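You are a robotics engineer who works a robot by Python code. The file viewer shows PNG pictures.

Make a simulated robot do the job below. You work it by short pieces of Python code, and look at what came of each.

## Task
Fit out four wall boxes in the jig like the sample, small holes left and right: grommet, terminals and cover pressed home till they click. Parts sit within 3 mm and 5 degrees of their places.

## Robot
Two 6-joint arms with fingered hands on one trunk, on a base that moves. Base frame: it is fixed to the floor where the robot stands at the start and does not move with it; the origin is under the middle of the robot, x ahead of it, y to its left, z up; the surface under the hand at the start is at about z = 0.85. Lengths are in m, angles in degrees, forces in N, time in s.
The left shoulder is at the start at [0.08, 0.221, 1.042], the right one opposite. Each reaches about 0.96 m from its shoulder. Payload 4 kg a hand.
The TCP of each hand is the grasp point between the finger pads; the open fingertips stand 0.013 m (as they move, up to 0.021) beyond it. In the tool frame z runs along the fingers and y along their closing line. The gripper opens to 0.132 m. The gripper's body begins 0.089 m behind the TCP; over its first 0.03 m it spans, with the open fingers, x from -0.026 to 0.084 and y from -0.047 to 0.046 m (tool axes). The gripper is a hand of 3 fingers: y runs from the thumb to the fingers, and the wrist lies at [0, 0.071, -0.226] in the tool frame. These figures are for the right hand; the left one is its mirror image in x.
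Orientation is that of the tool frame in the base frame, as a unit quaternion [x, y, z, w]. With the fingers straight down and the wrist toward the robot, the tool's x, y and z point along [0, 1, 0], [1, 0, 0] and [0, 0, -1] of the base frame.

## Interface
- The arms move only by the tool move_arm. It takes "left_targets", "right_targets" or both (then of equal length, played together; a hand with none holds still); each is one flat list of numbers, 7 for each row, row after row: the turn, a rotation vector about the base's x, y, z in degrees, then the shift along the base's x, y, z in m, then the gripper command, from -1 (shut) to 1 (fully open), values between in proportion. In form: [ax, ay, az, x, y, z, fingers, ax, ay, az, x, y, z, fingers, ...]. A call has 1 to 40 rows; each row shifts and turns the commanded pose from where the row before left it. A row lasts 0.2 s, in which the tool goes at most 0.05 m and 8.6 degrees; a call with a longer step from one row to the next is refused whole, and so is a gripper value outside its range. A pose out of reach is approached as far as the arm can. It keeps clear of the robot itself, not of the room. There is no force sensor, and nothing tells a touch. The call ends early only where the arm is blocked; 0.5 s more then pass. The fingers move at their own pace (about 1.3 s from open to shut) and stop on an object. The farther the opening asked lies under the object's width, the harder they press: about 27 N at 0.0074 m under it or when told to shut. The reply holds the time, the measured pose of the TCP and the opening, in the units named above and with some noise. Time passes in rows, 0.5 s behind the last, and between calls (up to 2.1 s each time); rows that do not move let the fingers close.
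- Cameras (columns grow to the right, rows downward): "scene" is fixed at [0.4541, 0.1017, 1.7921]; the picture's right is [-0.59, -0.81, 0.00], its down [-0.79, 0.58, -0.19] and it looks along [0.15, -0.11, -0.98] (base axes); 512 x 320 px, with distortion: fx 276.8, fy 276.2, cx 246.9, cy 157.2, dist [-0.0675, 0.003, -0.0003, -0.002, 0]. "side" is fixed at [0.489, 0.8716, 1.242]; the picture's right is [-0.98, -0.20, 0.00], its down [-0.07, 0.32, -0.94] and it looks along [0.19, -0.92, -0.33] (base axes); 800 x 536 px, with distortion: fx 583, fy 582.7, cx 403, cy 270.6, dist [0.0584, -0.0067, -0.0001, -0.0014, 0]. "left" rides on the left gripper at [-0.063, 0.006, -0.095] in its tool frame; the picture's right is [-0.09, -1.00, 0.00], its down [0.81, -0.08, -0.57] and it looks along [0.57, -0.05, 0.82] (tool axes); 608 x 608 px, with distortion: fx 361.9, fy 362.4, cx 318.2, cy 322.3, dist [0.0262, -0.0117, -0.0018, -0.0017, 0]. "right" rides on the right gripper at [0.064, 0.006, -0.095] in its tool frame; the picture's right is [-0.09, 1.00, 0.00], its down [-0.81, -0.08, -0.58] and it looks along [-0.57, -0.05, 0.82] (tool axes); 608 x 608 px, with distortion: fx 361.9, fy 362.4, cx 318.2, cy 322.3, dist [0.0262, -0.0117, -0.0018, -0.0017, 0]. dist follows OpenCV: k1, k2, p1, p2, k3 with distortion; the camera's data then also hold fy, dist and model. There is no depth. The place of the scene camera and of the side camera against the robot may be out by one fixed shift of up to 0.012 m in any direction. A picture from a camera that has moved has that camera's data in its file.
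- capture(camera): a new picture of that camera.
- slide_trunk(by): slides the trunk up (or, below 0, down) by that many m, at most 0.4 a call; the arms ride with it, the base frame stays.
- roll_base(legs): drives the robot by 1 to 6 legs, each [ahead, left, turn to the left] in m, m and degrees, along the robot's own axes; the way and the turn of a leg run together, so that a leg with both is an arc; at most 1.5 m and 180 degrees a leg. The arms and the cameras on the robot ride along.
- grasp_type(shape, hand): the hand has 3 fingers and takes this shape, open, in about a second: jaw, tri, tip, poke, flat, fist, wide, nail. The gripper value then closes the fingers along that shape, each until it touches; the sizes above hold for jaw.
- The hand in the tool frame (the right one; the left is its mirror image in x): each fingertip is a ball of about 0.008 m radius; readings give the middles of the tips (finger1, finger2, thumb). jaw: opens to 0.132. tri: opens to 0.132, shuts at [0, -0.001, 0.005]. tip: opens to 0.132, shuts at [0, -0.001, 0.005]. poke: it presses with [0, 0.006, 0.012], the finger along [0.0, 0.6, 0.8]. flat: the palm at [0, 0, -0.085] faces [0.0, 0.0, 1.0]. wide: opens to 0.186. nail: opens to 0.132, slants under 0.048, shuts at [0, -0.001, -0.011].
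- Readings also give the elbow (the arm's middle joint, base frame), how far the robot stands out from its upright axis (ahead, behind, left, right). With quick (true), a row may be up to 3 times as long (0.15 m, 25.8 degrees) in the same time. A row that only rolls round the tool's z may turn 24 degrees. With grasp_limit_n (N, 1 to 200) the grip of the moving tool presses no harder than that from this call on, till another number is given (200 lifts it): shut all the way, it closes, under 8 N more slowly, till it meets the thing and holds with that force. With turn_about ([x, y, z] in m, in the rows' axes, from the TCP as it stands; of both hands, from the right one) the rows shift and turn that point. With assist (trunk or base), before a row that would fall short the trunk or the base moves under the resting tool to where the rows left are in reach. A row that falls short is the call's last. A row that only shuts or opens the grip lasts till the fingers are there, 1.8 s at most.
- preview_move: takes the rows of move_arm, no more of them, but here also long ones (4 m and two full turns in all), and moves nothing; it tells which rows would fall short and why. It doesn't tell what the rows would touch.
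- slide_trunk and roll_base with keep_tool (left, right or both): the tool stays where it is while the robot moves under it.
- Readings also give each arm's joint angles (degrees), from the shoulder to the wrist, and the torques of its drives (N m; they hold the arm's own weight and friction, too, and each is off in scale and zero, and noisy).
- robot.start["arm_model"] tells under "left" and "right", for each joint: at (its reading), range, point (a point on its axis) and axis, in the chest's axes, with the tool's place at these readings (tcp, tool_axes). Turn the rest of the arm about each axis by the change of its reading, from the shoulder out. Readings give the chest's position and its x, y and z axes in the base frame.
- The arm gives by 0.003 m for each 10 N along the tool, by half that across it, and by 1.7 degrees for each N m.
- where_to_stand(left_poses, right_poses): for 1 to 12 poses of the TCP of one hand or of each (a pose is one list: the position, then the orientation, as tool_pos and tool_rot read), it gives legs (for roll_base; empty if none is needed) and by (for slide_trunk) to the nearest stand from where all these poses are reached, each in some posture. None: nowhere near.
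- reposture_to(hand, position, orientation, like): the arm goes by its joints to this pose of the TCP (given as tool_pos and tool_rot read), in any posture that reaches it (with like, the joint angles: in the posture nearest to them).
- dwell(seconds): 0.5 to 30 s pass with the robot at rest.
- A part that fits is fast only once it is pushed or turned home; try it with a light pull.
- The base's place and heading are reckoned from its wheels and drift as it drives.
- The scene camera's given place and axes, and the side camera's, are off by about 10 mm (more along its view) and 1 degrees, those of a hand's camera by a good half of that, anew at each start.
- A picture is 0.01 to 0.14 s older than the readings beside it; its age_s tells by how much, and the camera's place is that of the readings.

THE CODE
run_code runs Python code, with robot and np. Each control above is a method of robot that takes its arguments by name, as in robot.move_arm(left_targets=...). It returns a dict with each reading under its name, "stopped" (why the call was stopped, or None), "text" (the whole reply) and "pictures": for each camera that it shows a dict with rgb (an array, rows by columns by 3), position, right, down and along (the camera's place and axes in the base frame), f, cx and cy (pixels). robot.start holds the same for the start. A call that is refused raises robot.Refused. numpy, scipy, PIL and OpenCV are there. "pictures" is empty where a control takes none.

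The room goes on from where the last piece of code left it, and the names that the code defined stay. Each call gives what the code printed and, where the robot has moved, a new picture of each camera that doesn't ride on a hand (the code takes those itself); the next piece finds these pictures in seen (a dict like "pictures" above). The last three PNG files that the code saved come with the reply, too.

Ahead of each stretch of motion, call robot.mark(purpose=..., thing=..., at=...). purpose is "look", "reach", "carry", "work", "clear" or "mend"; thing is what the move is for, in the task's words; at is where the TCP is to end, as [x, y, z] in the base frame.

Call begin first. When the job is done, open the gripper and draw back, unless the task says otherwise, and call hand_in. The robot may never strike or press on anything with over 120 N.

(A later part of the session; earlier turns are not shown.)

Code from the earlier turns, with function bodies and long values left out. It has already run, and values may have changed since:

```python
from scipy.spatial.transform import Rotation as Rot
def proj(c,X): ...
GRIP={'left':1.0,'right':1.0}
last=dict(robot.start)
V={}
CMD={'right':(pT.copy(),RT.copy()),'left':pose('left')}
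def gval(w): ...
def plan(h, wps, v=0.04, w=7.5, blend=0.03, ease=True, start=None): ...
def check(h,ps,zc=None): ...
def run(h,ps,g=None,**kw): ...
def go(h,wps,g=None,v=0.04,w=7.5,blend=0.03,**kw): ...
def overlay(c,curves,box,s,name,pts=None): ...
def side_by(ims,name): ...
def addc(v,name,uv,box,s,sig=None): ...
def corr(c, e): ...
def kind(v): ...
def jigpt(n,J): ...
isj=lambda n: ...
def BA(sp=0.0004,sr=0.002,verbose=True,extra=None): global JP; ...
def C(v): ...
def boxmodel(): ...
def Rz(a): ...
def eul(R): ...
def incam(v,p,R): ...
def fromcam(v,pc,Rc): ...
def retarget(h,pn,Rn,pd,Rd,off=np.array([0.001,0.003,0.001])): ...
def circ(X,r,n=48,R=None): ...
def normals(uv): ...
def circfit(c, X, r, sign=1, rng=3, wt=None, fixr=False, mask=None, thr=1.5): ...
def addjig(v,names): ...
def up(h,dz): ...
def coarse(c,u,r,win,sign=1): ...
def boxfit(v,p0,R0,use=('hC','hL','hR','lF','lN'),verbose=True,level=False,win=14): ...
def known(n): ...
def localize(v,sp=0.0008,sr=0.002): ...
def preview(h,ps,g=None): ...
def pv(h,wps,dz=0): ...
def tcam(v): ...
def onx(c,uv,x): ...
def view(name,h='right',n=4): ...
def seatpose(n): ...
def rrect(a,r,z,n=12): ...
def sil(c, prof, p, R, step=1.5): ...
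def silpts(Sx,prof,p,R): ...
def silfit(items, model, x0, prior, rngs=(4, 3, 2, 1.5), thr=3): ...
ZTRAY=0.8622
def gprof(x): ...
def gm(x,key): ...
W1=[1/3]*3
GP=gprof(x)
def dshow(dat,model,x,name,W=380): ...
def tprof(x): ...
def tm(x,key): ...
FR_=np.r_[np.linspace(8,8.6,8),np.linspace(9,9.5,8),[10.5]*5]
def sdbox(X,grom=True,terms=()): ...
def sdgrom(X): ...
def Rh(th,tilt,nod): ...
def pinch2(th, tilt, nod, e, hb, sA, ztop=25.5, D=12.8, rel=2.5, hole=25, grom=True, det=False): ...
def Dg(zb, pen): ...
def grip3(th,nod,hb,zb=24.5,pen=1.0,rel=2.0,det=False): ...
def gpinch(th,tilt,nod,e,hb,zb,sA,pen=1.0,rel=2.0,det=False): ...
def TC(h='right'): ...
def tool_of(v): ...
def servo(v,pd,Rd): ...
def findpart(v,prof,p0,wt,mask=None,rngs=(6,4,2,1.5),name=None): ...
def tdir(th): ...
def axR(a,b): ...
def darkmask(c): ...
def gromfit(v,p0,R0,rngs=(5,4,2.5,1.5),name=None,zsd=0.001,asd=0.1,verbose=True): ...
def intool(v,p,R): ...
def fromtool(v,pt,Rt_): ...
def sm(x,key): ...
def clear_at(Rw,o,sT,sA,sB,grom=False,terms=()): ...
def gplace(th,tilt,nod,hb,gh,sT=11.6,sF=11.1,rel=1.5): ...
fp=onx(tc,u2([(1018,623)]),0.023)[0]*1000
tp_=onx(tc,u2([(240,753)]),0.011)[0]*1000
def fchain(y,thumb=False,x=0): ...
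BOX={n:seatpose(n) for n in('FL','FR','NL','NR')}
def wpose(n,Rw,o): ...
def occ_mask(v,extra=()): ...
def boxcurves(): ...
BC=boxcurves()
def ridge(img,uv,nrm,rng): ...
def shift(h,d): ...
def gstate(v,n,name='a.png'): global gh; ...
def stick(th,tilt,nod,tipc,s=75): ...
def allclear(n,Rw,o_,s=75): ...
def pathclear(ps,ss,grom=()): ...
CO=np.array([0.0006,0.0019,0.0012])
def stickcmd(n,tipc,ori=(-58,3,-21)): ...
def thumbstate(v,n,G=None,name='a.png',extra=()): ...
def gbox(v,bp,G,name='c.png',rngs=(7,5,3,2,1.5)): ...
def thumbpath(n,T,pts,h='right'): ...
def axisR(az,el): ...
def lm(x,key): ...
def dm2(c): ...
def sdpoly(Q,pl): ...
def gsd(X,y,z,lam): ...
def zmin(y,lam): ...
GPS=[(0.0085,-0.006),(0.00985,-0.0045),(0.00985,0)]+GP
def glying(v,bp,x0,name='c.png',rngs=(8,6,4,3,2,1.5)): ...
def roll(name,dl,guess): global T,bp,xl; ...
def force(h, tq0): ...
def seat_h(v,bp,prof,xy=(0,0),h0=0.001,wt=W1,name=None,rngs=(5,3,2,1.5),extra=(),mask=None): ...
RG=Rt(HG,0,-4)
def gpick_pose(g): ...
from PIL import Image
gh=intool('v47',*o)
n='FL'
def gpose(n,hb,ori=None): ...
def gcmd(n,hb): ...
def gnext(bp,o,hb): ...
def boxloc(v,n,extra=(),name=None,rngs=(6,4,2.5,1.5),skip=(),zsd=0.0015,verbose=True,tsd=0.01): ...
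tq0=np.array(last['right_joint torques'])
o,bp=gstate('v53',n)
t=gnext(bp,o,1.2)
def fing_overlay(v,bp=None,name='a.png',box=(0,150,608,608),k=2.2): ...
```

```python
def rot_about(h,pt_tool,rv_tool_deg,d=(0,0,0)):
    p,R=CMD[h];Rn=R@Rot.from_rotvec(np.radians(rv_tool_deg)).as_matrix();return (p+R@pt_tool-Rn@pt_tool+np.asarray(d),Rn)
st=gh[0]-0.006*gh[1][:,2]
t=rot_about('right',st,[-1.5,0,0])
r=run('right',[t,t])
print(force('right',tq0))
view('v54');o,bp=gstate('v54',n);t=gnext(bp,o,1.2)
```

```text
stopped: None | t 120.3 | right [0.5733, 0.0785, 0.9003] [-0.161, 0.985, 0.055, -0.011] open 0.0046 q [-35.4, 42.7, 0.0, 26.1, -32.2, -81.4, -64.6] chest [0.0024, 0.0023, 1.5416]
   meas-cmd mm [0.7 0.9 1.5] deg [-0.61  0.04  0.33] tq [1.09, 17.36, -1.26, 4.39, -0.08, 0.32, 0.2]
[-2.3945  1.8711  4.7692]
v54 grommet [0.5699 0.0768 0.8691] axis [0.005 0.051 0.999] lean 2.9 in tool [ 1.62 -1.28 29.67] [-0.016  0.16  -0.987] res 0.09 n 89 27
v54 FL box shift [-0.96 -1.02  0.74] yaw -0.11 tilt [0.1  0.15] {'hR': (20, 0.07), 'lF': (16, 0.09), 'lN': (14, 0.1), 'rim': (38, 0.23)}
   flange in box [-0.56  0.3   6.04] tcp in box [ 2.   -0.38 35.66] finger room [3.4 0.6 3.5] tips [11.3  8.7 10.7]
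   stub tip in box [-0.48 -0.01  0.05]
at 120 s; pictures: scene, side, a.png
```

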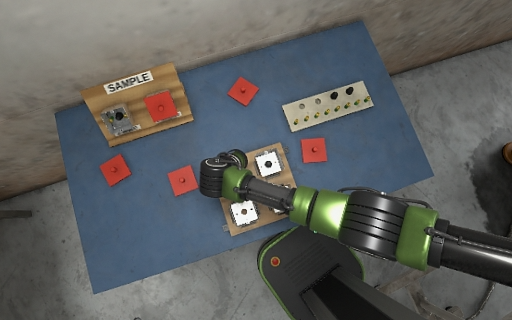

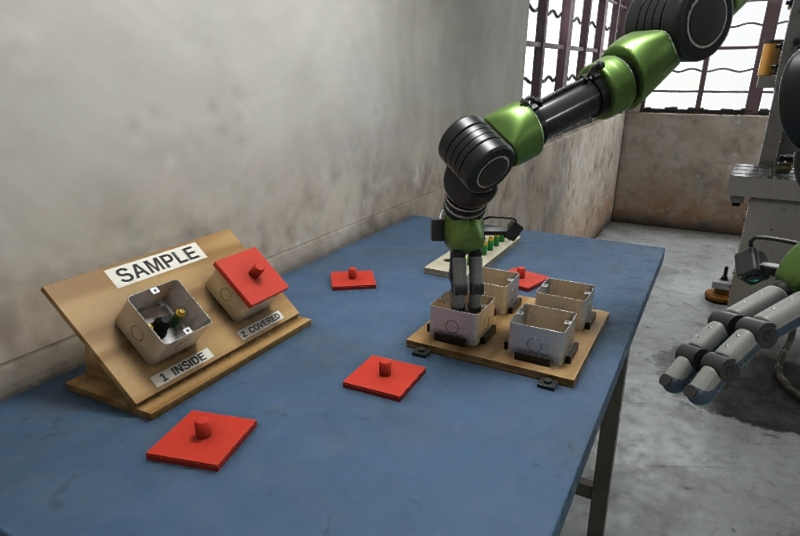

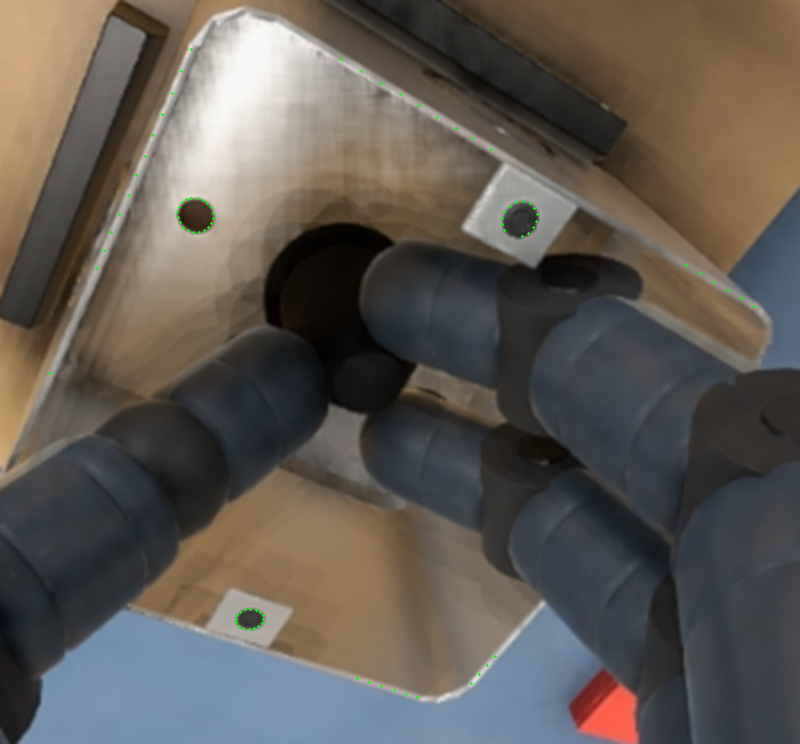

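```python
robot.mark(purpose='clear',thing='second grommet',at=list(map(float,CMD['right'][0]+[0,0,0.02])))
ps=[up('right',z) for z in (0.0022,0.0022,0.0025,0.004,0.008,0.014,0.02)]
gs=[-1,-1,gval(0.010),gval(0.010),gval(0.010),gval(0.012),gval(0.016)]
r=run('right',ps,gs)
view('v55')
o=gromfit('v55',BOX[n][0]+[0,0,0.003],np.eye(3),name='b.png',zsd=0.003)
bp=boxloc('v55',n,[(GP,*o)],'a.png');print((bp[1].T@(o[0]-bp[0])*1000).round(2))
```

```text
stopped: None | t 122.6 | right [0.5735, 0.078, 0.916] [-0.159, 0.985, 0.059, -0.013] open 0.0152 q [-35.3, 39.0, 0.0, 36.3, -31.5, -86.8, -68.1] chest [0.0028, 0.0022, 1.5409]
   meas-cmd mm [ 0.9  0.4 -2.8] deg [-0.2   0.35  0.11] tq [0.28, 18.51, -1.28, 6.13, -0.35, -0.17, -0.07]
v55 grommet [0.5703 0.0764 0.8631] axis [0.003 0.004 1.   ] lean 0.3 in tool [ 0.03 -5.22 50.43] [ 0.003  0.122 -0.993] res 0.09 n 190 24
v55 FL box shift [-1.45 -1.15 -0.7 ] yaw -1.82 tilt [0.03 0.17] {'hR': (20, 0.06), 'lF': (16, 0.14), 'lN': (16, 0.11), 'rim': (39, 0.02)}
[0.44 0.31 1.48]
at 123 s; pictures: scene, side, b.png, a.png
```

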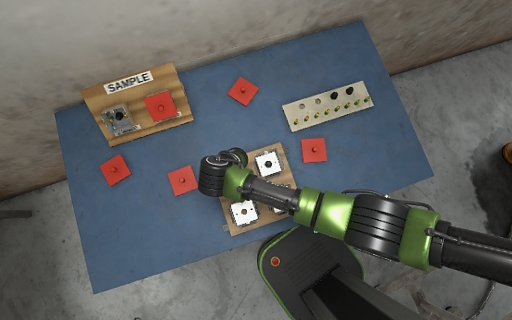

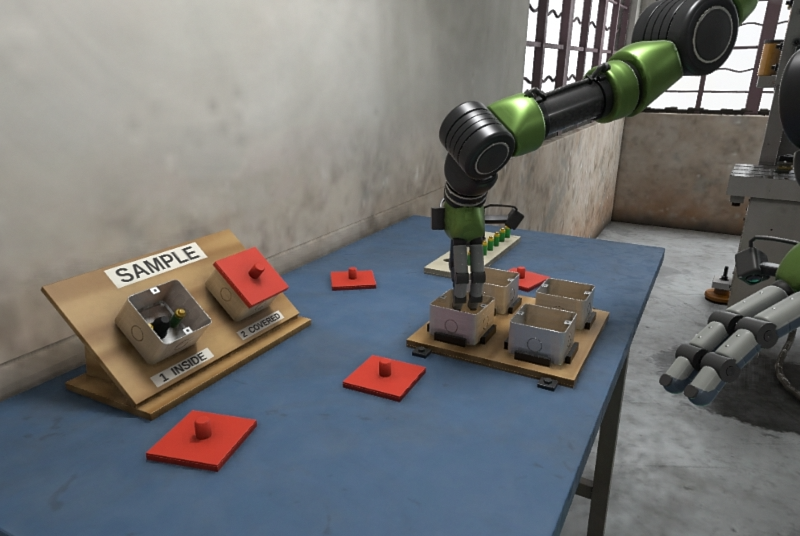

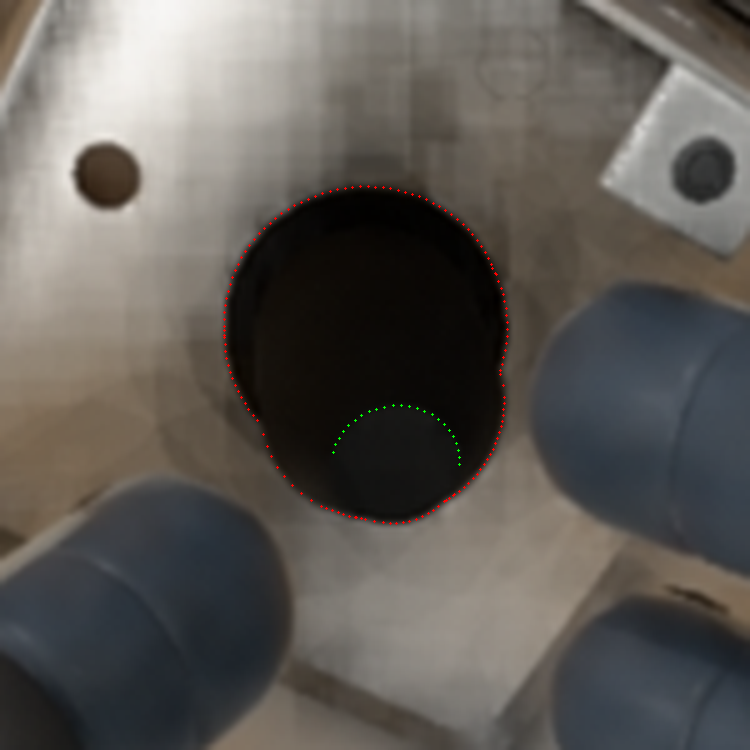

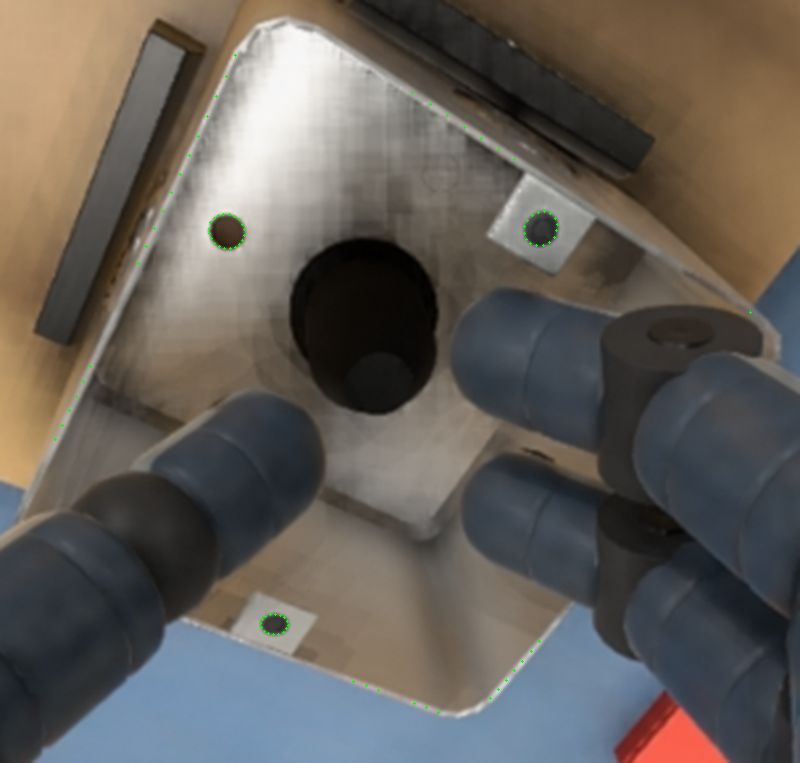

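```python
seat_h('v55',bp,GPS,h0=0.0025)
def setbox(n,bp):
    yaw=np.degrees(np.arctan2(bp[1][1,0],bp[1][0,0]));p=bp[0].copy();p[2]=BOX[n][0][2];BOX[n]=(p,Rz(yaw))
setbox(n,bp)
def tostick(n,xy=(0,0),zh=52,ori=(-58,3,-21),lift=0.012):
    a=up('right',lift);b=stickcmd(n,(xy[0],xy[1],70),ori);c=stickcmd(n,(xy[0],xy[1],zh),ori)
    ps=plan('right',[a,b,c],v=0.014,w=4,blend=0.008)
    # opening follows the sideways travel, so the thumb stays over the box
    L=np.linalg.norm((b[0]-a[0])[:2]);w0=(GRIP['right']+1)*0.066
    gs=[gval(w0+(0.132-w0)*min(1,np.linalg.norm((p-a[0])[:2])/L*1.02)) for p,R in ps];gs[-1]=1
    cl=[]
    for (p,R),g_ in zip(ps,gs):
        s=(g_+1)*33;cl.append(clear_at(BOX[n][1].T@R,BOX[n][1].T@(p-CO-BOX[n][0])*1000,9+s,8+s,8+s))
    return ps,gs,np.array(cl)
ps,gs,cl=tostick(n)
print(len(ps),np.round(gs,2),cl.round(1).T,check('right',ps+[stickcmd(n,(0,0,24))]))
```

```text
v55 seat height 2.68 mm side 0.00 res 0.24 n 225
ik err 0.0000 min [-36.  38.  20. -31. -93. -70.] max [-35.  47.  43. -16. -79. -63.]
9 [-0.74 -0.54 -0.23  0.08  0.4   0.71  0.97  1.    1.  ] [[ 11.   14.8  17.   19.3  21.5  23.6  24.3  20.7  19.7]
 [  6.9  15.6  22.1  39.   60.9  84.2 103.6 100.6  97.4]
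 [ 10.6  13.1  25.   43.3  64.1  86.6 105.4 102.6  99.4]] 1.7024780548322875e-08
at 123 s; pictures: none, as the robot has not moved
```

```python
robot.mark(purpose='reach',thing='second grommet',at=list(map(float,ps[-1][0])))
ps=ps+[stickcmd(n,(0,0,44))];gs=gs+[1]
r=run('right',ps,gs,grasp_limit_n=200)
tq0=np.array(last['right_joint torques'])
view('v56');bp,T=thumbstate('v56',n,(np.array([0,0,2.7]),np.eye(3)))
```

```text
stopped: None | t 125.2 | right [0.5567, 0.1451, 0.937] [-0.112, 0.976, 0.179, -0.047] open 0.1319 q [-35.7, 41.9, 0.0, 35.1, -16.4, -87.1, -66.2] chest [0.0029, 0.0024, 1.5409]
   meas-cmd mm [ 0.7 -0.2 -1. ] deg [ 0.14 -0.    0.2 ] tq [0.34, 18.63, -1.41, 6.15, -0.18, -0.14, -0.03]
v56 FL box shift [ 0.52 -0.12  0.32] yaw 0.05 tilt [-0.08  0.09] {'hL': (20, 0.13), 'hR': (20, 0.11), 'lN': (16, 0.06), 'rim': (23, 0.26)}
   thumb ball in box [-0.38 -0.84 43.15] [0.0002, -0.0758, 0.0037]
at 125 s; pictures: scene, side, a.png
```

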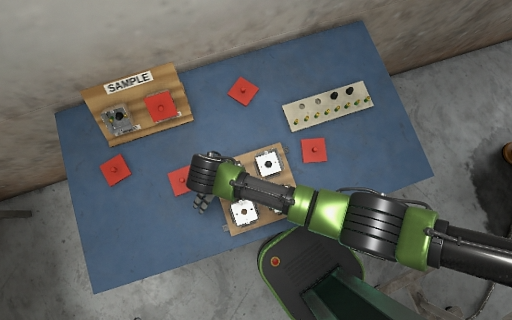

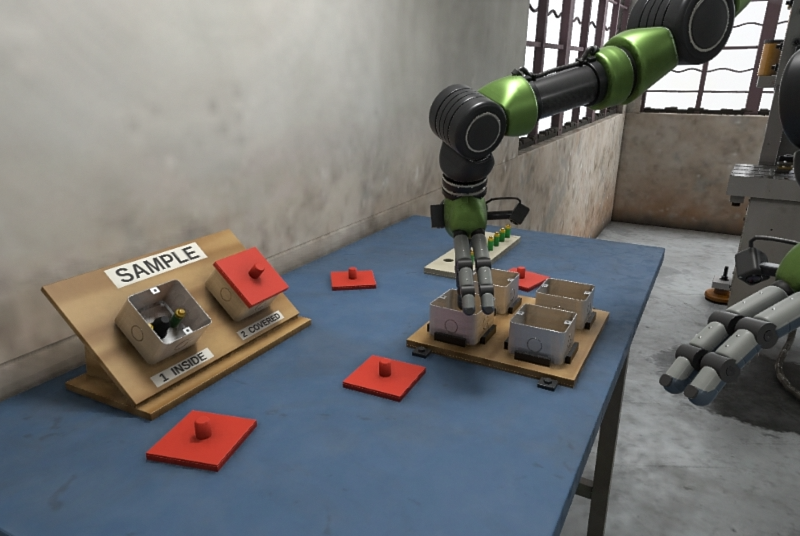

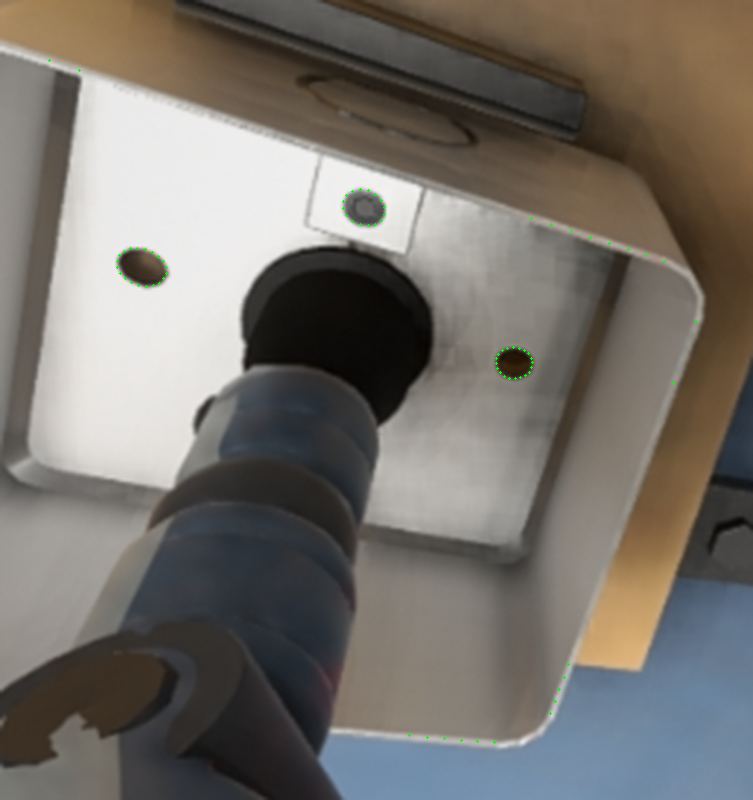

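```python
ps=thumbpath(n,T,[(0,0,z) for z in (38,34,30,27,24.5)])
robot.mark(purpose='work',thing='second grommet',at=list(map(float,ps[-1][0])))
r=run('right',ps);print('force',force('right',tq0))
view('v57');bp,T2=thumbstate('v57',n,(np.array([0,0,1.5]),np.eye(3)));seat_h('v57',bp,GPS,h0=0.0015,name='b.png')
```

```text
stopped: None | t 126.7 | right [0.5572, 0.1444, 0.9261] [-0.109, 0.98, 0.162, -0.046] open 0.132 q [-36.3, 47.5, 0.0, 22.3, -18.2, -81.4, -62.9] chest [0.0003, 0.0012, 1.5406]
   meas-cmd mm [ 0.5 -1.6  6.7] deg [-1.84 -0.29 -0.11] tq [1.44, 11.45, -1.72, 1.14, -0.11, 1.17, 0.15]
force [-3.2722 -0.66   16.0758]
v57 FL box shift [ 1.31  0.66 -0.84] yaw -0.08 tilt [-0.02  0.17] {'hL': (20, 0.16), 'hR': (20, 0.12), 'lN': (12, 0.06), 'rim': (20, 0.25)}
   thumb ball in box [ 0.56 -0.75 34.74] [0.0004, -0.0744, 0.0043]
   v57 seat height 1.38 mm side -0.01 res 0.18 n 138
at 127 s; pictures: scene, side, a.png, b.png
```

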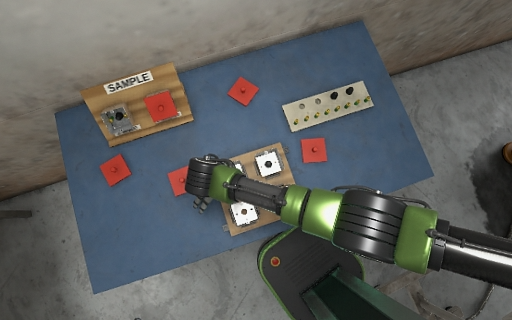

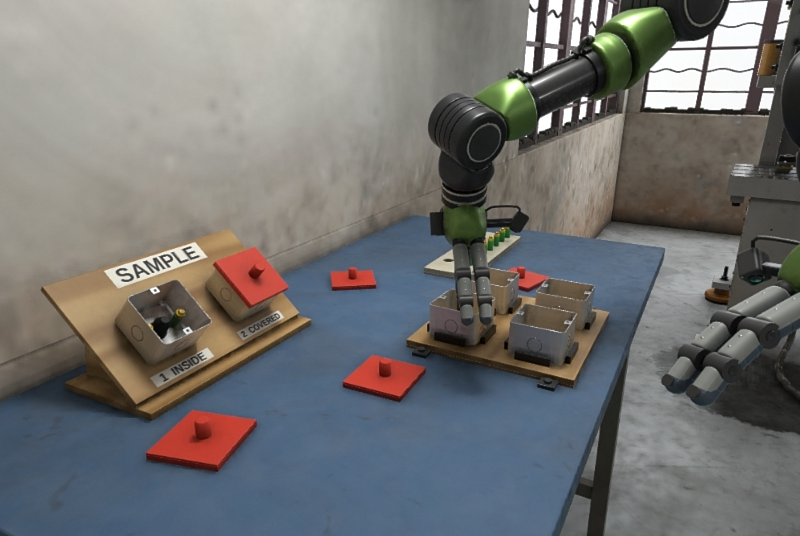

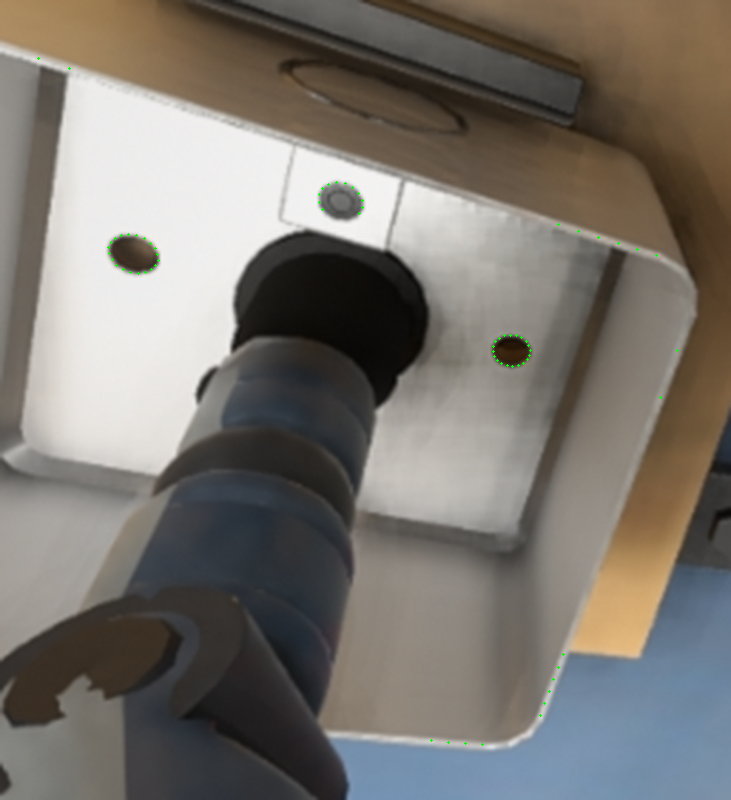

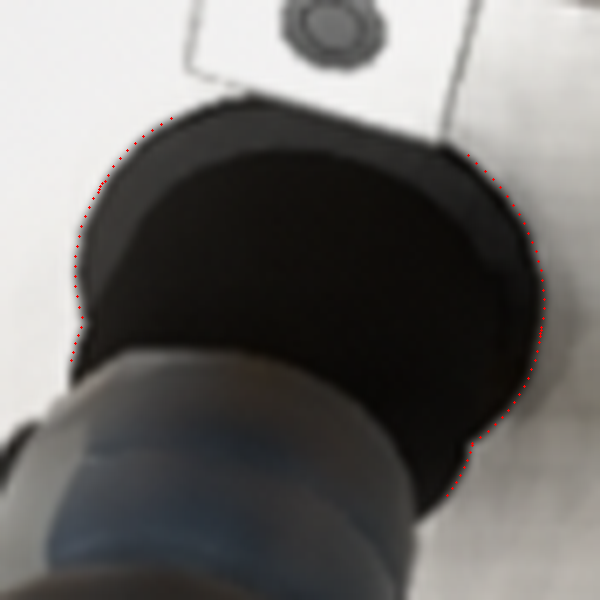

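```python
ps=[up('right',z) for z in (0.008,0.02,0.03)]
robot.mark(purpose='clear',thing='second grommet',at=list(map(float,ps[-1][0])))
r=run('right',ps)
view('v58');bp,T2=thumbstate('v58',n,(np.array([0,0,1.5]),np.eye(3)));seat_h('v58',bp,GPS,h0=0.0015,name='b.png');setbox(n,bp)
```

```text
stopped: None | t 127.8 | right [0.5574, 0.1451, 0.9479] [-0.111, 0.977, 0.178, -0.046] open 0.1309 q [-35.8, 41.3, 0.0, 38.2, -16.5, -89.5, -66.8] chest [0.0031, 0.0018, 1.5418]
   meas-cmd mm [ 0.7 -0.9 -1.5] deg [ 0.02 -0.11  0.06] tq [0.75, 19.58, -0.96, 5.67, 0.0, -0.12, -0.04]
v58 FL box shift [ 0.59  0.76 -0.21] yaw -0.09 tilt [-0.01  0.19] {'hL': (20, 0.21), 'hR': (20, 0.16), 'lN': (16, 0.07), 'rim': (21, 0.23)}
   thumb ball in box [ 0.16  0.25 54.15] [0.0003, -0.075, 0.0047]
   v58 seat height 1.49 mm side 0.02 res 0.17 n 180
at 128 s; pictures: scene, side, a.png, b.png
```

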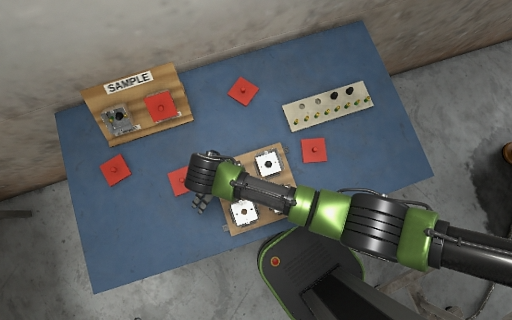

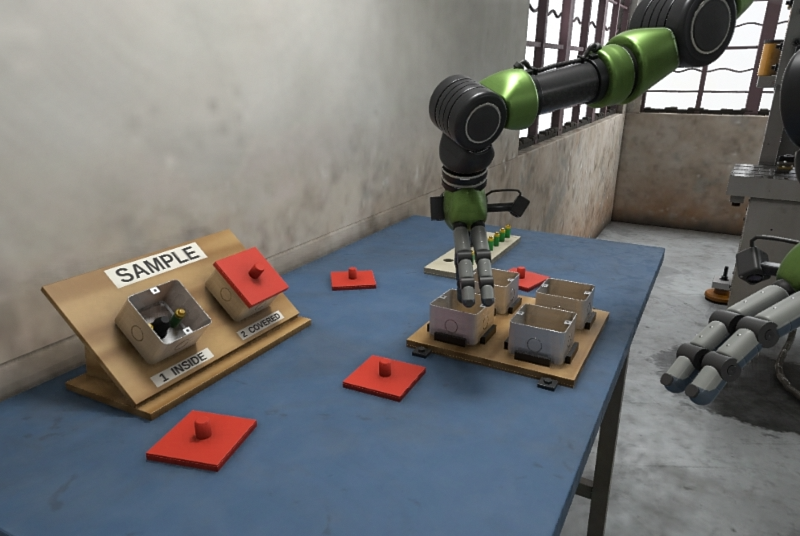

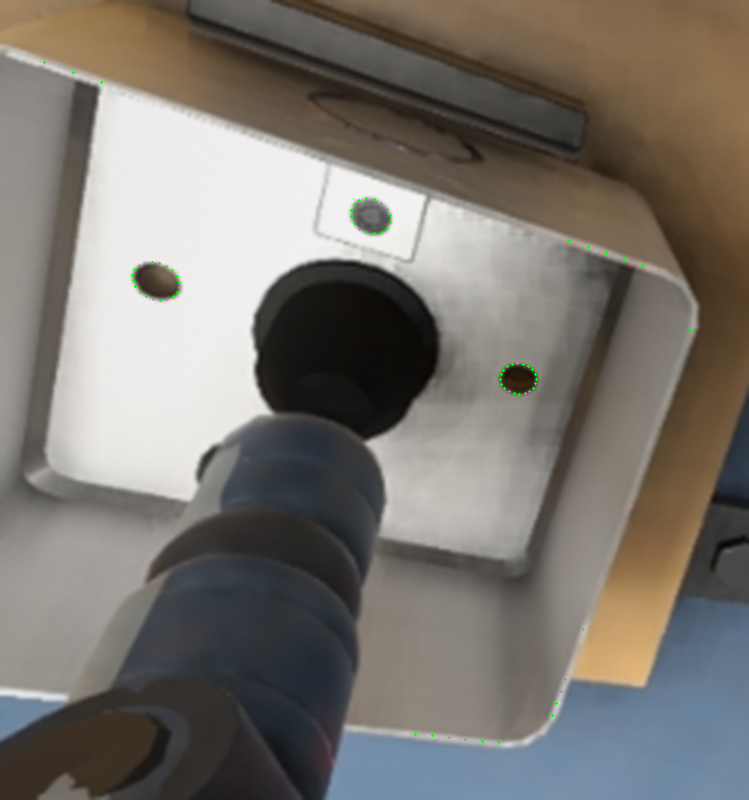

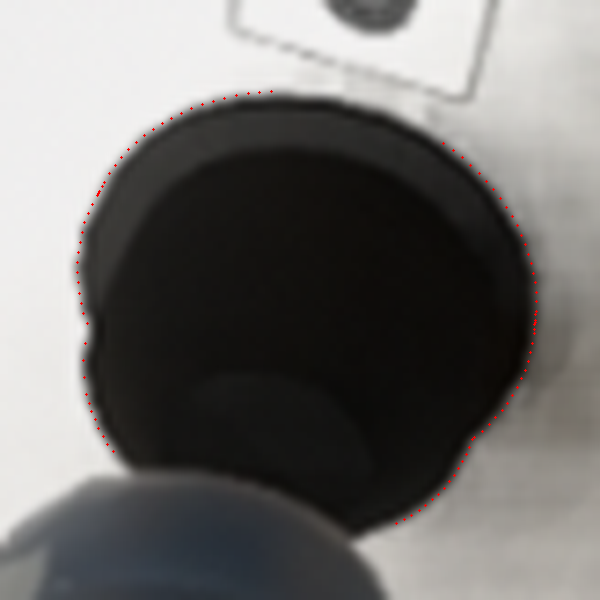

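```python
g3=findpart('v44',GP,np.array([0.599,-0.372,ZTRAY]),W1,darkmask(C('v44')),rngs=(12,8,5,3,1.5))
def gpick_pose(g): return g+np.array([0,0,0.0306])-RG@np.array([0,0.0026,0]),RG
def togrom(g,label):
    pd,Rd=gpick_pose(g);pd=pd+CO
    p0=CMD['right'][0];zt=0.975
    a=(np.r_[p0[:2]+(pd-p0)[:2]*0.06,zt],CMD['right'][1]);b=(np.r_[pd[:2]+(p0-pd)[:2]*0.1,0.955],Rd);c=(pd+[0,0,0.018],Rd)
    ps=plan('right',[a,b,c],v=0.045,w=7,blend=0.025)
    gs=np.interp(np.arange(len(ps)),[0,1,len(ps)*0.6],[GRIP['right'],GRIP['right'],gval(0.024)])
    assert check('right',ps)<1e-3
    robot.mark(purpose='reach',thing=label,at=list(map(float,pd)))
    run('right',ps,gs)
togrom(g3,'third grommet')
view('v59');g=findpart('v59',GP,g3,W1,darkmask(C('v59')),name='a.png');o=gromfit('v59',g,np.eye(3),zsd=0.002,asd=0.01)
```

```text
v44 part [ 0.5995 -0.3726  0.8622] shift [ 0.52 -0.55] res 0.12 n 237
ik err 0.0000 min [ -34.   19.   47.  -34.  -99. -110.] max [ 11.  38.  76. -17. -70. -70.]
stopped: None | t 131.0 | right [0.6018, -0.3747, 0.9098] [-0.143, 0.989, 0.037, -0.005] open 0.0232 q [11.5, 22.3, 0.0, 62.8, -33.2, -69.9, -110.5] chest [0.0023, -0.0007, 1.5406]
   meas-cmd mm [ 1.  -1.6 -2. ] deg [0.28 0.04 0.2 ] tq [0.15, 14.34, -1.31, 6.83, -0.4, 0.24, 0.0]
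v59 part [ 0.6    -0.3724  0.8622] shift [0.51 0.2 ] res 0.16 n 199
v59 grommet [ 0.5996 -0.3725  0.8631] axis [-0.001  0.     1.   ] lean 0.1 in tool [ 0.25  0.6  46.29] [ 0.     0.077 -0.997] res 0.08 n 214 8
at 131 s; pictures: scene, side, a.png
```

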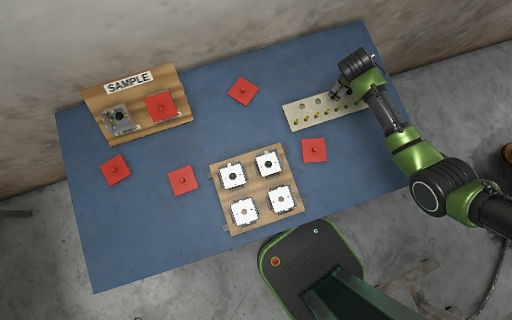

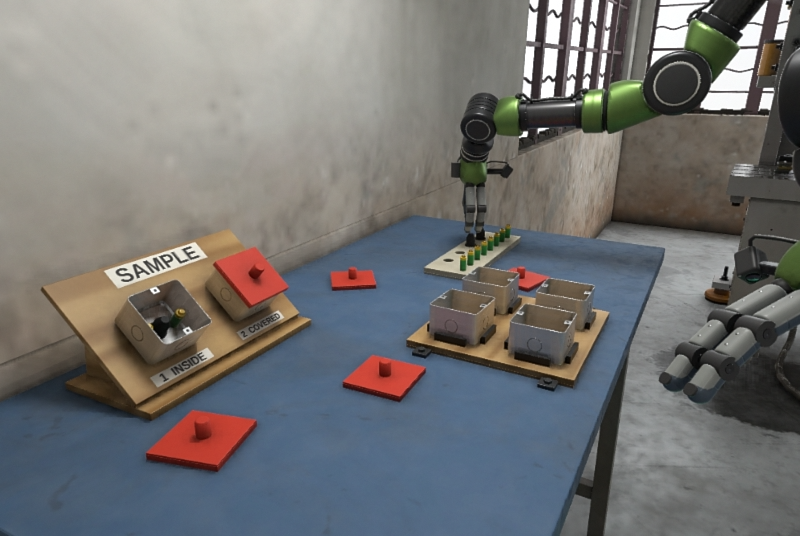

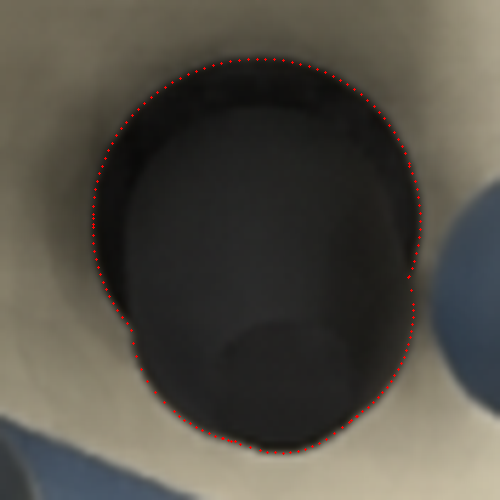

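```python
def gdown(v,o,ya=2.9,h=30.2,bias=-0.5):
    tp,tR=tool_of(v);P=tp+tR@np.array([0,ya,4.5])/1000
    d=np.r_[(o[0]-P)[:2],o[0][2]+h/1000-tp[2]]+np.array([bias/1000,0,0]);print('move',(d*1000).round(2));return shift('right',d)
t=gdown('v59',o)
go('right',[t],v=0.008)
view('v60');o=gromfit('v60',o[0],np.eye(3),zsd=0.002,asd=0.01);gdown('v60',o,bias=0)
```

```text
move [ -0.97   0.82 -15.91]
ik err 0.0000 min [  11.   22.   59.  -34.  -70. -109.] max [  11.   23.   62.  -34.  -68. -108.]
stopped: None | t 132.0 | right [0.6013, -0.3736, 0.8948] [-0.143, 0.989, 0.036, -0.006] open 0.0232 q [11.4, 22.7, 0.0, 59.7, -33.9, -67.7, -108.8] chest [0.0021, -0.0005, 1.5406]
   meas-cmd mm [ 1.4 -1.3 -1.1] deg [0.15 0.14 0.21] tq [-0.14, 15.1, -1.0, 6.73, -0.44, 0.24, 0.06]
v60 grommet [ 0.5993 -0.3727  0.8613] axis [ 0.001 -0.     1.   ] lean 0.0 in tool [-0.73  1.11 31.73] [-0.     0.075 -0.997] res 0.08 n 213 8
move [ 0.61  0.45 -1.36]
at 132 s; pictures: scene, side
```

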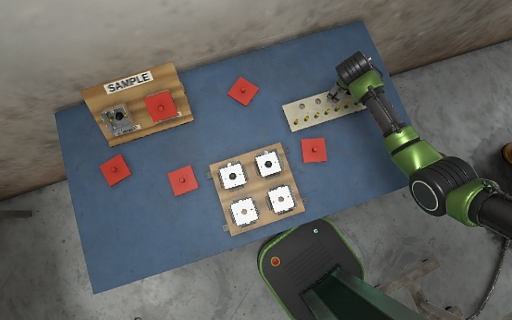

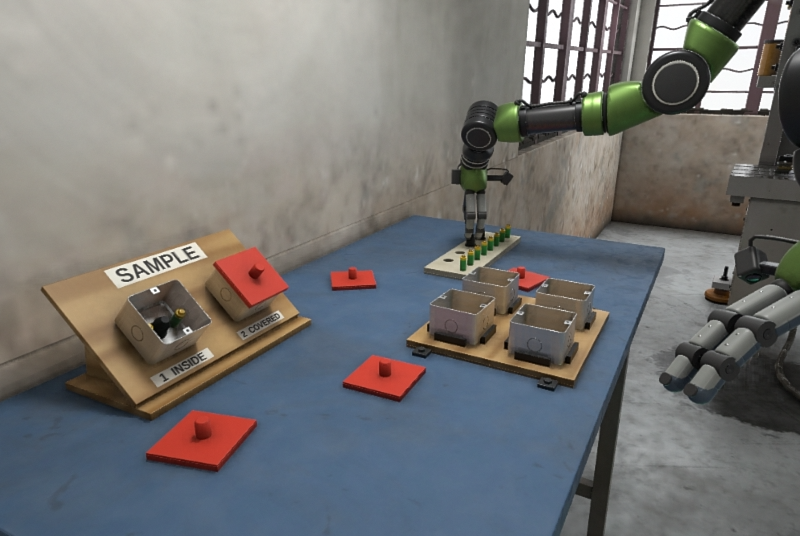

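```python
t=gdown('v60',o,bias=0,h=30.0)
r=run('right',[t,t,t,t],[GRIP['right']]*3+[-1],grasp_limit_n=5)
print(last['right_fingertips'])
view('v61');o=gromfit('v61',o[0],np.eye(3),name='a.png');gh=intool('v61',*o)
```

```text
move [ 0.61  0.45 -1.56]
stopped: None | t 134.0 | right [0.601, -0.3737, 0.8946] [-0.143, 0.989, 0.036, -0.006] open 0.003 q [11.4, 22.8, 0.0, 59.3, -34.0, -67.4, -108.5] chest [0.002, -0.0005, 1.5406]
   meas-cmd mm [ 0.5 -1.8  0.2] deg [0.15 0.14 0.21] tq [-0.13, 14.17, -1.29, 6.2, -0.18, 0.06, -0.06]
[[0.0121, 0.0101, 0.0062], [-0.0123, 0.0132, 0.0058], [0.0005, -0.0088, 0.0041]]
v61 grommet [ 0.5984 -0.3719  0.8633] axis [0.014 0.054 0.998] lean 3.2 in tool [-0.05  1.65 30.16] [-0.03   0.121 -0.992] res 0.11 n 82 20
at 134 s; pictures: scene, side, a.png
```

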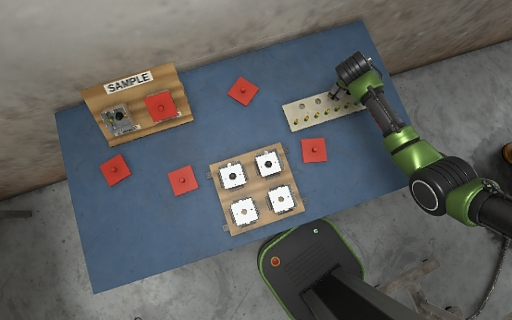

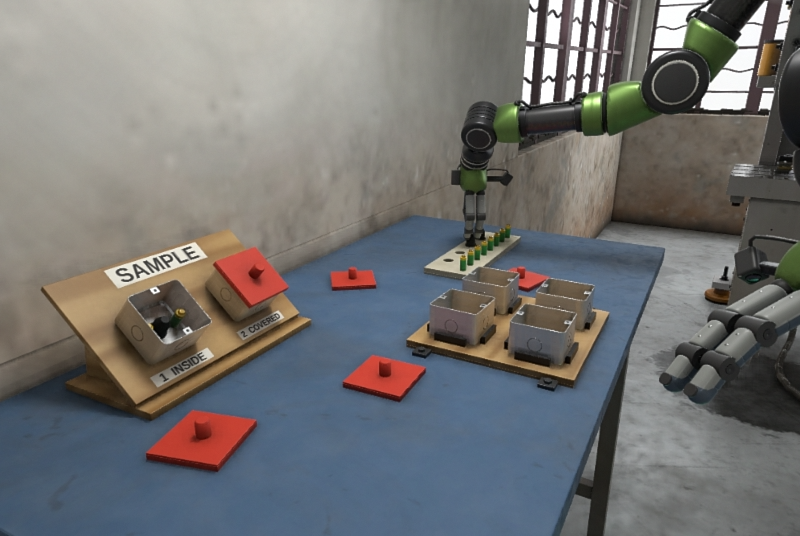

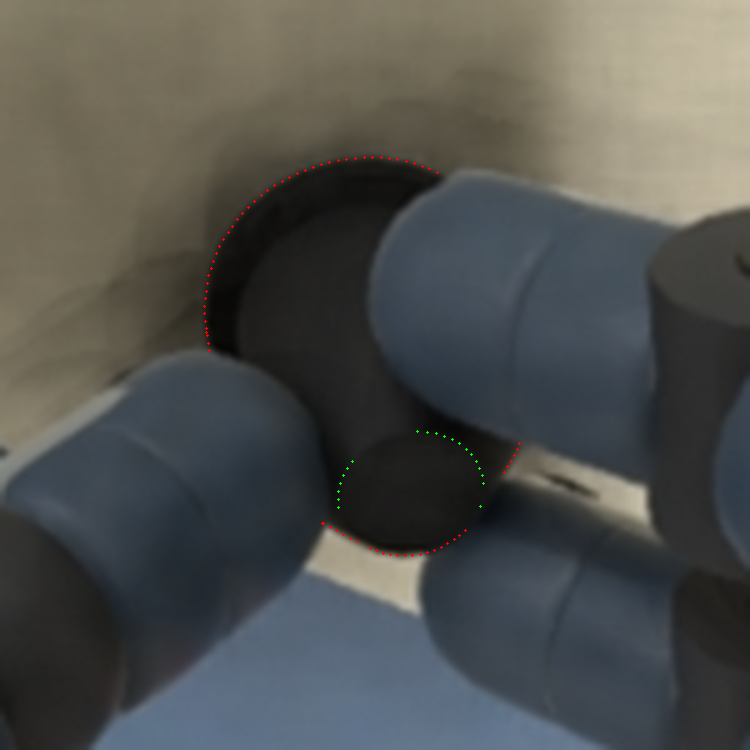

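```python
n='NL'
robot.mark(purpose='carry',thing='third grommet',at=list(map(float,BOX[n][0]+[0,0,0.036])))
ps=[up('right',z) for z in (0.003,0.008,0.016,0.028,0.045)]
r=run('right',ps)
print(last['right_fingertips'])
view('v62');o=gromfit('v62',*fromtool('v62',*gh),name='a.png');gh=intool('v62',*o)
for th in (-53,-55,-57,-60):
    for nod in (-5.5,-6.5,-7.5,-9):
        Rw,o_,ln,cl=gplace(th,0,nod,6.0,gh)
        print(th,nod,'lean %.1f'%ln,cl.round(1).tolist())
```

```text
stopped: None | t 135.9 | right [0.6025, -0.3728, 0.9371] [-0.143, 0.989, 0.035, -0.006] open 0.0029 q [11.2, 21.3, 0.0, 68.9, -32.5, -74.3, -113.1] chest [0.0023, -0.0006, 1.5406]
   meas-cmd mm [ 2.  -0.9 -2.3] deg [0.04 0.12 0.21] tq [0.62, 14.27, -1.63, 6.67, -0.27, 0.23, -0.06]
[[0.0121, 0.0101, 0.0062], [-0.0123, 0.0132, 0.0058], [0.0005, -0.0088, 0.0041]]
v62 grommet [ 0.5997 -0.3705  0.9067] axis [0.018 0.041 0.999] lean 2.5 in tool [ 0.08  1.69 30.03] [-0.028  0.107 -0.994] res 0.09 n 79 17
-53 -5.5 lean 1.7 [[1.3, -1.1, 4.5], [0.4, -1.3, 3.5]]
-53 -6.5 lean 1.6 [[0.3, -0.8, 5.3], [-0.5, -1.1, 4.4]]
-53 -7.5 lean 2.1 [[-0.7, -0.4, 6.1], [-1.5, -0.9, 5.2]]
-53 -9 lean 3.2 [[-2.2, 0.3, 7.3], [-3.0, -0.3, 6.4]]
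-55 -5.5 lean 1.7 [[0.8, -0.5, 4.4], [-0.2, -0.6, 3.4]]
-55 -6.5 lean 1.6 [[-0.2, -0.3, 5.3], [-1.2, -0.5, 4.3]]
-55 -7.5 lean 2.1 [[-1.3, -0.0, 6.1], [-2.1, -0.4, 5.1]]
-55 -9 lean 3.2 [[-2.8, 0.6, 7.3], [-3.5, 0.1, 6.4]]
-57 -5.5 lean 1.7 [[0.2, 0.1, 4.4], [-0.9, 0.1, 3.4]]
-57 -6.5 lean 1.6 [[-0.7, 0.2, 5.2], [-1.8, 0.1, 4.2]]
-57 -7.5 lean 2.1 [[-1.7, 0.4, 6.1], [-2.8, 0.2, 5.1]]
-57 -9 lean 3.2 [[-3.3, 0.9, 7.3], [-4.2, 0.5, 6.3]]
-60 -5.5 lean 1.7 [[-0.6, 1.1, 4.4], [-1.7, 1.2, 3.3]]
-60 -6.5 lean 1.6 [[-1.6, 1.1, 5.2], [-2.7, 1.1, 4.2]]
-60 -7.5 lean 2.1 [[-2.5, 1.2, 6.1], [-3.7, 1.1, 5.1]]
-60 -9 lean 3.2 [[-4.0, 1.5, 7.4], [-5.2, 1.3, 6.4]]
at 136 s; pictures: scene, side, a.png
```

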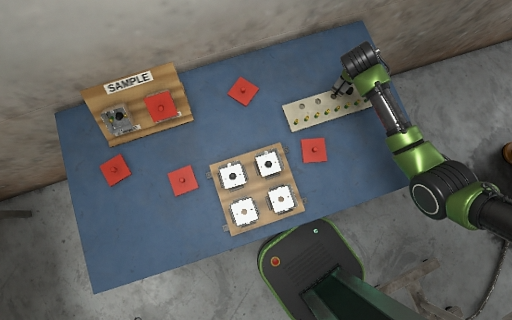

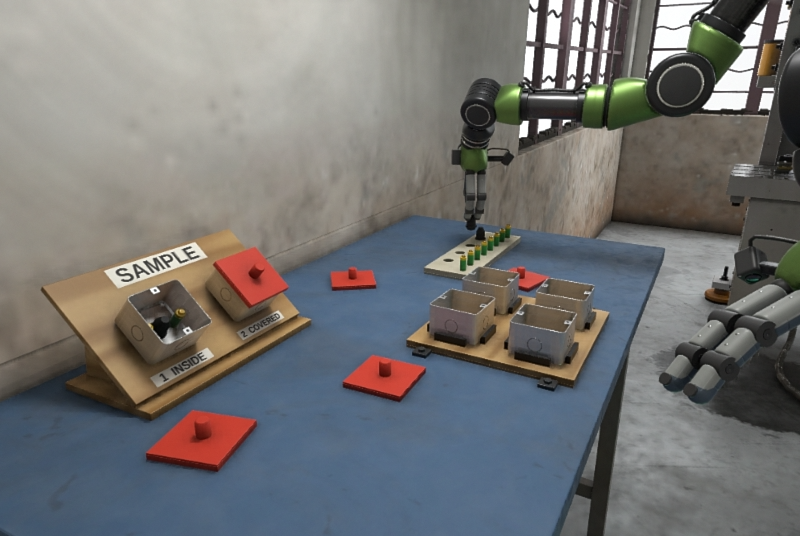

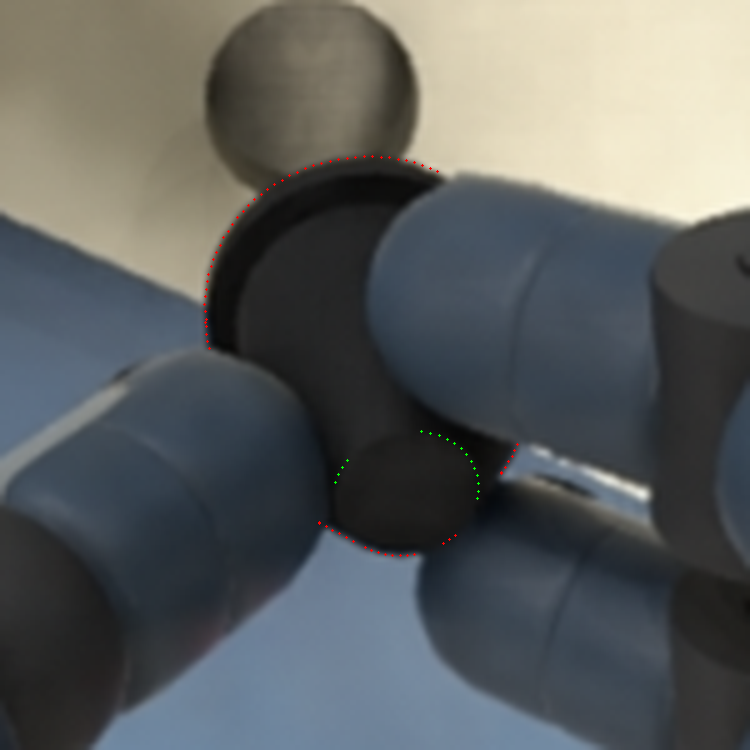

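```python
def gopt(hb=6.2):
    ft=np.abs(np.array(last['right_fingertips'])[:,1]*1000);best=[]
    for th in np.arange(-64,-50,1.):
        for tilt in np.arange(-3,3.1,0.75):
            for nod in np.arange(-9,-2,0.5):
                Rw=Rh(th,tilt,nod);ax=Rw@gh[1][:,2];o_=np.array([0,0,hb-6.])-(Rw@(gh[0]*1000)-6*ax)
                cl=np.array(clear_at(Rw,o_,ft[2],ft[0],max(ft[1],11.1)))-[2.0,0.3,1.3];ln=np.degrees(np.arccos(ax[2]))
                best.append((cl.min()-0.25*ln,th,tilt,nod,ln,cl))
    best.sort(key=lambda b:-b[0]);b=best[0];print(b);return b[1:4]
ORI=gopt()
def gcarry(n):
    a=gcmd(n,72);b=gcmd(n,22)
    p0=CMD['right'][0];mid=(p0+(a[0]-p0)*0.2);mid[2]=a[0][2]
    go('right',[(mid,a[1]),a,b],v=0.04,blend=0.02)
gcarry(n)
view('v63');o,bp=gstate('v63',n);t=gnext(bp,o,9)
```

```text
(np.float64(0.22705305603719084), np.float64(-51.0), np.float64(3.0), np.float64(-7.0), np.float64(4.667074319070041), array([1.9027, 1.5812, 1.3938]))
ik err 0.0000 min [ -45.   13.   59.  -33. -107. -115.] max [  9.  25.  86. -29. -77. -69.]
stopped: None | t 139.4 | right [0.4612, 0.1087, 0.9147] [-0.192, 0.979, 0.055, -0.041] open 0.003 q [-44.7, 24.9, 0.0, 59.8, -29.5, -99.8, -69.8] chest [0.0033, 0.0017, 1.5405]
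   meas-cmd mm [ 0.2 -1.  -0.4] deg [-0.05  0.4   0.15] tq [0.55, 15.35, -1.04, 6.78, -0.29, -0.05, 0.01]
v63 grommet [0.4569 0.1113 0.8826] axis [0.086 0.04  0.995] lean 5.5 in tool [-0.14  1.37 30.57] [-0.039  0.128 -0.991] res 0.14 n 60 20
v63 NL box shift [-0.59 -0.11 -0.23] yaw 0.28 tilt [0.14 0.09] {'hC': (17, 0.11), 'hR': (20, 0.06), 'lF': (11, 0.07), 'lN': (16, 0.08), 'rim': (45, 0.23)}
   flange in box [ 1.17 -0.2  20.5 ] tcp in box [ 5.56 -3.18 50.64] finger room [8.  7.4 9.9] tips [10.1 13.2  8.8]
   stub tip in box [ 0.75 -0.59 14.53]
at 139 s; pictures: scene, side, a.png
```

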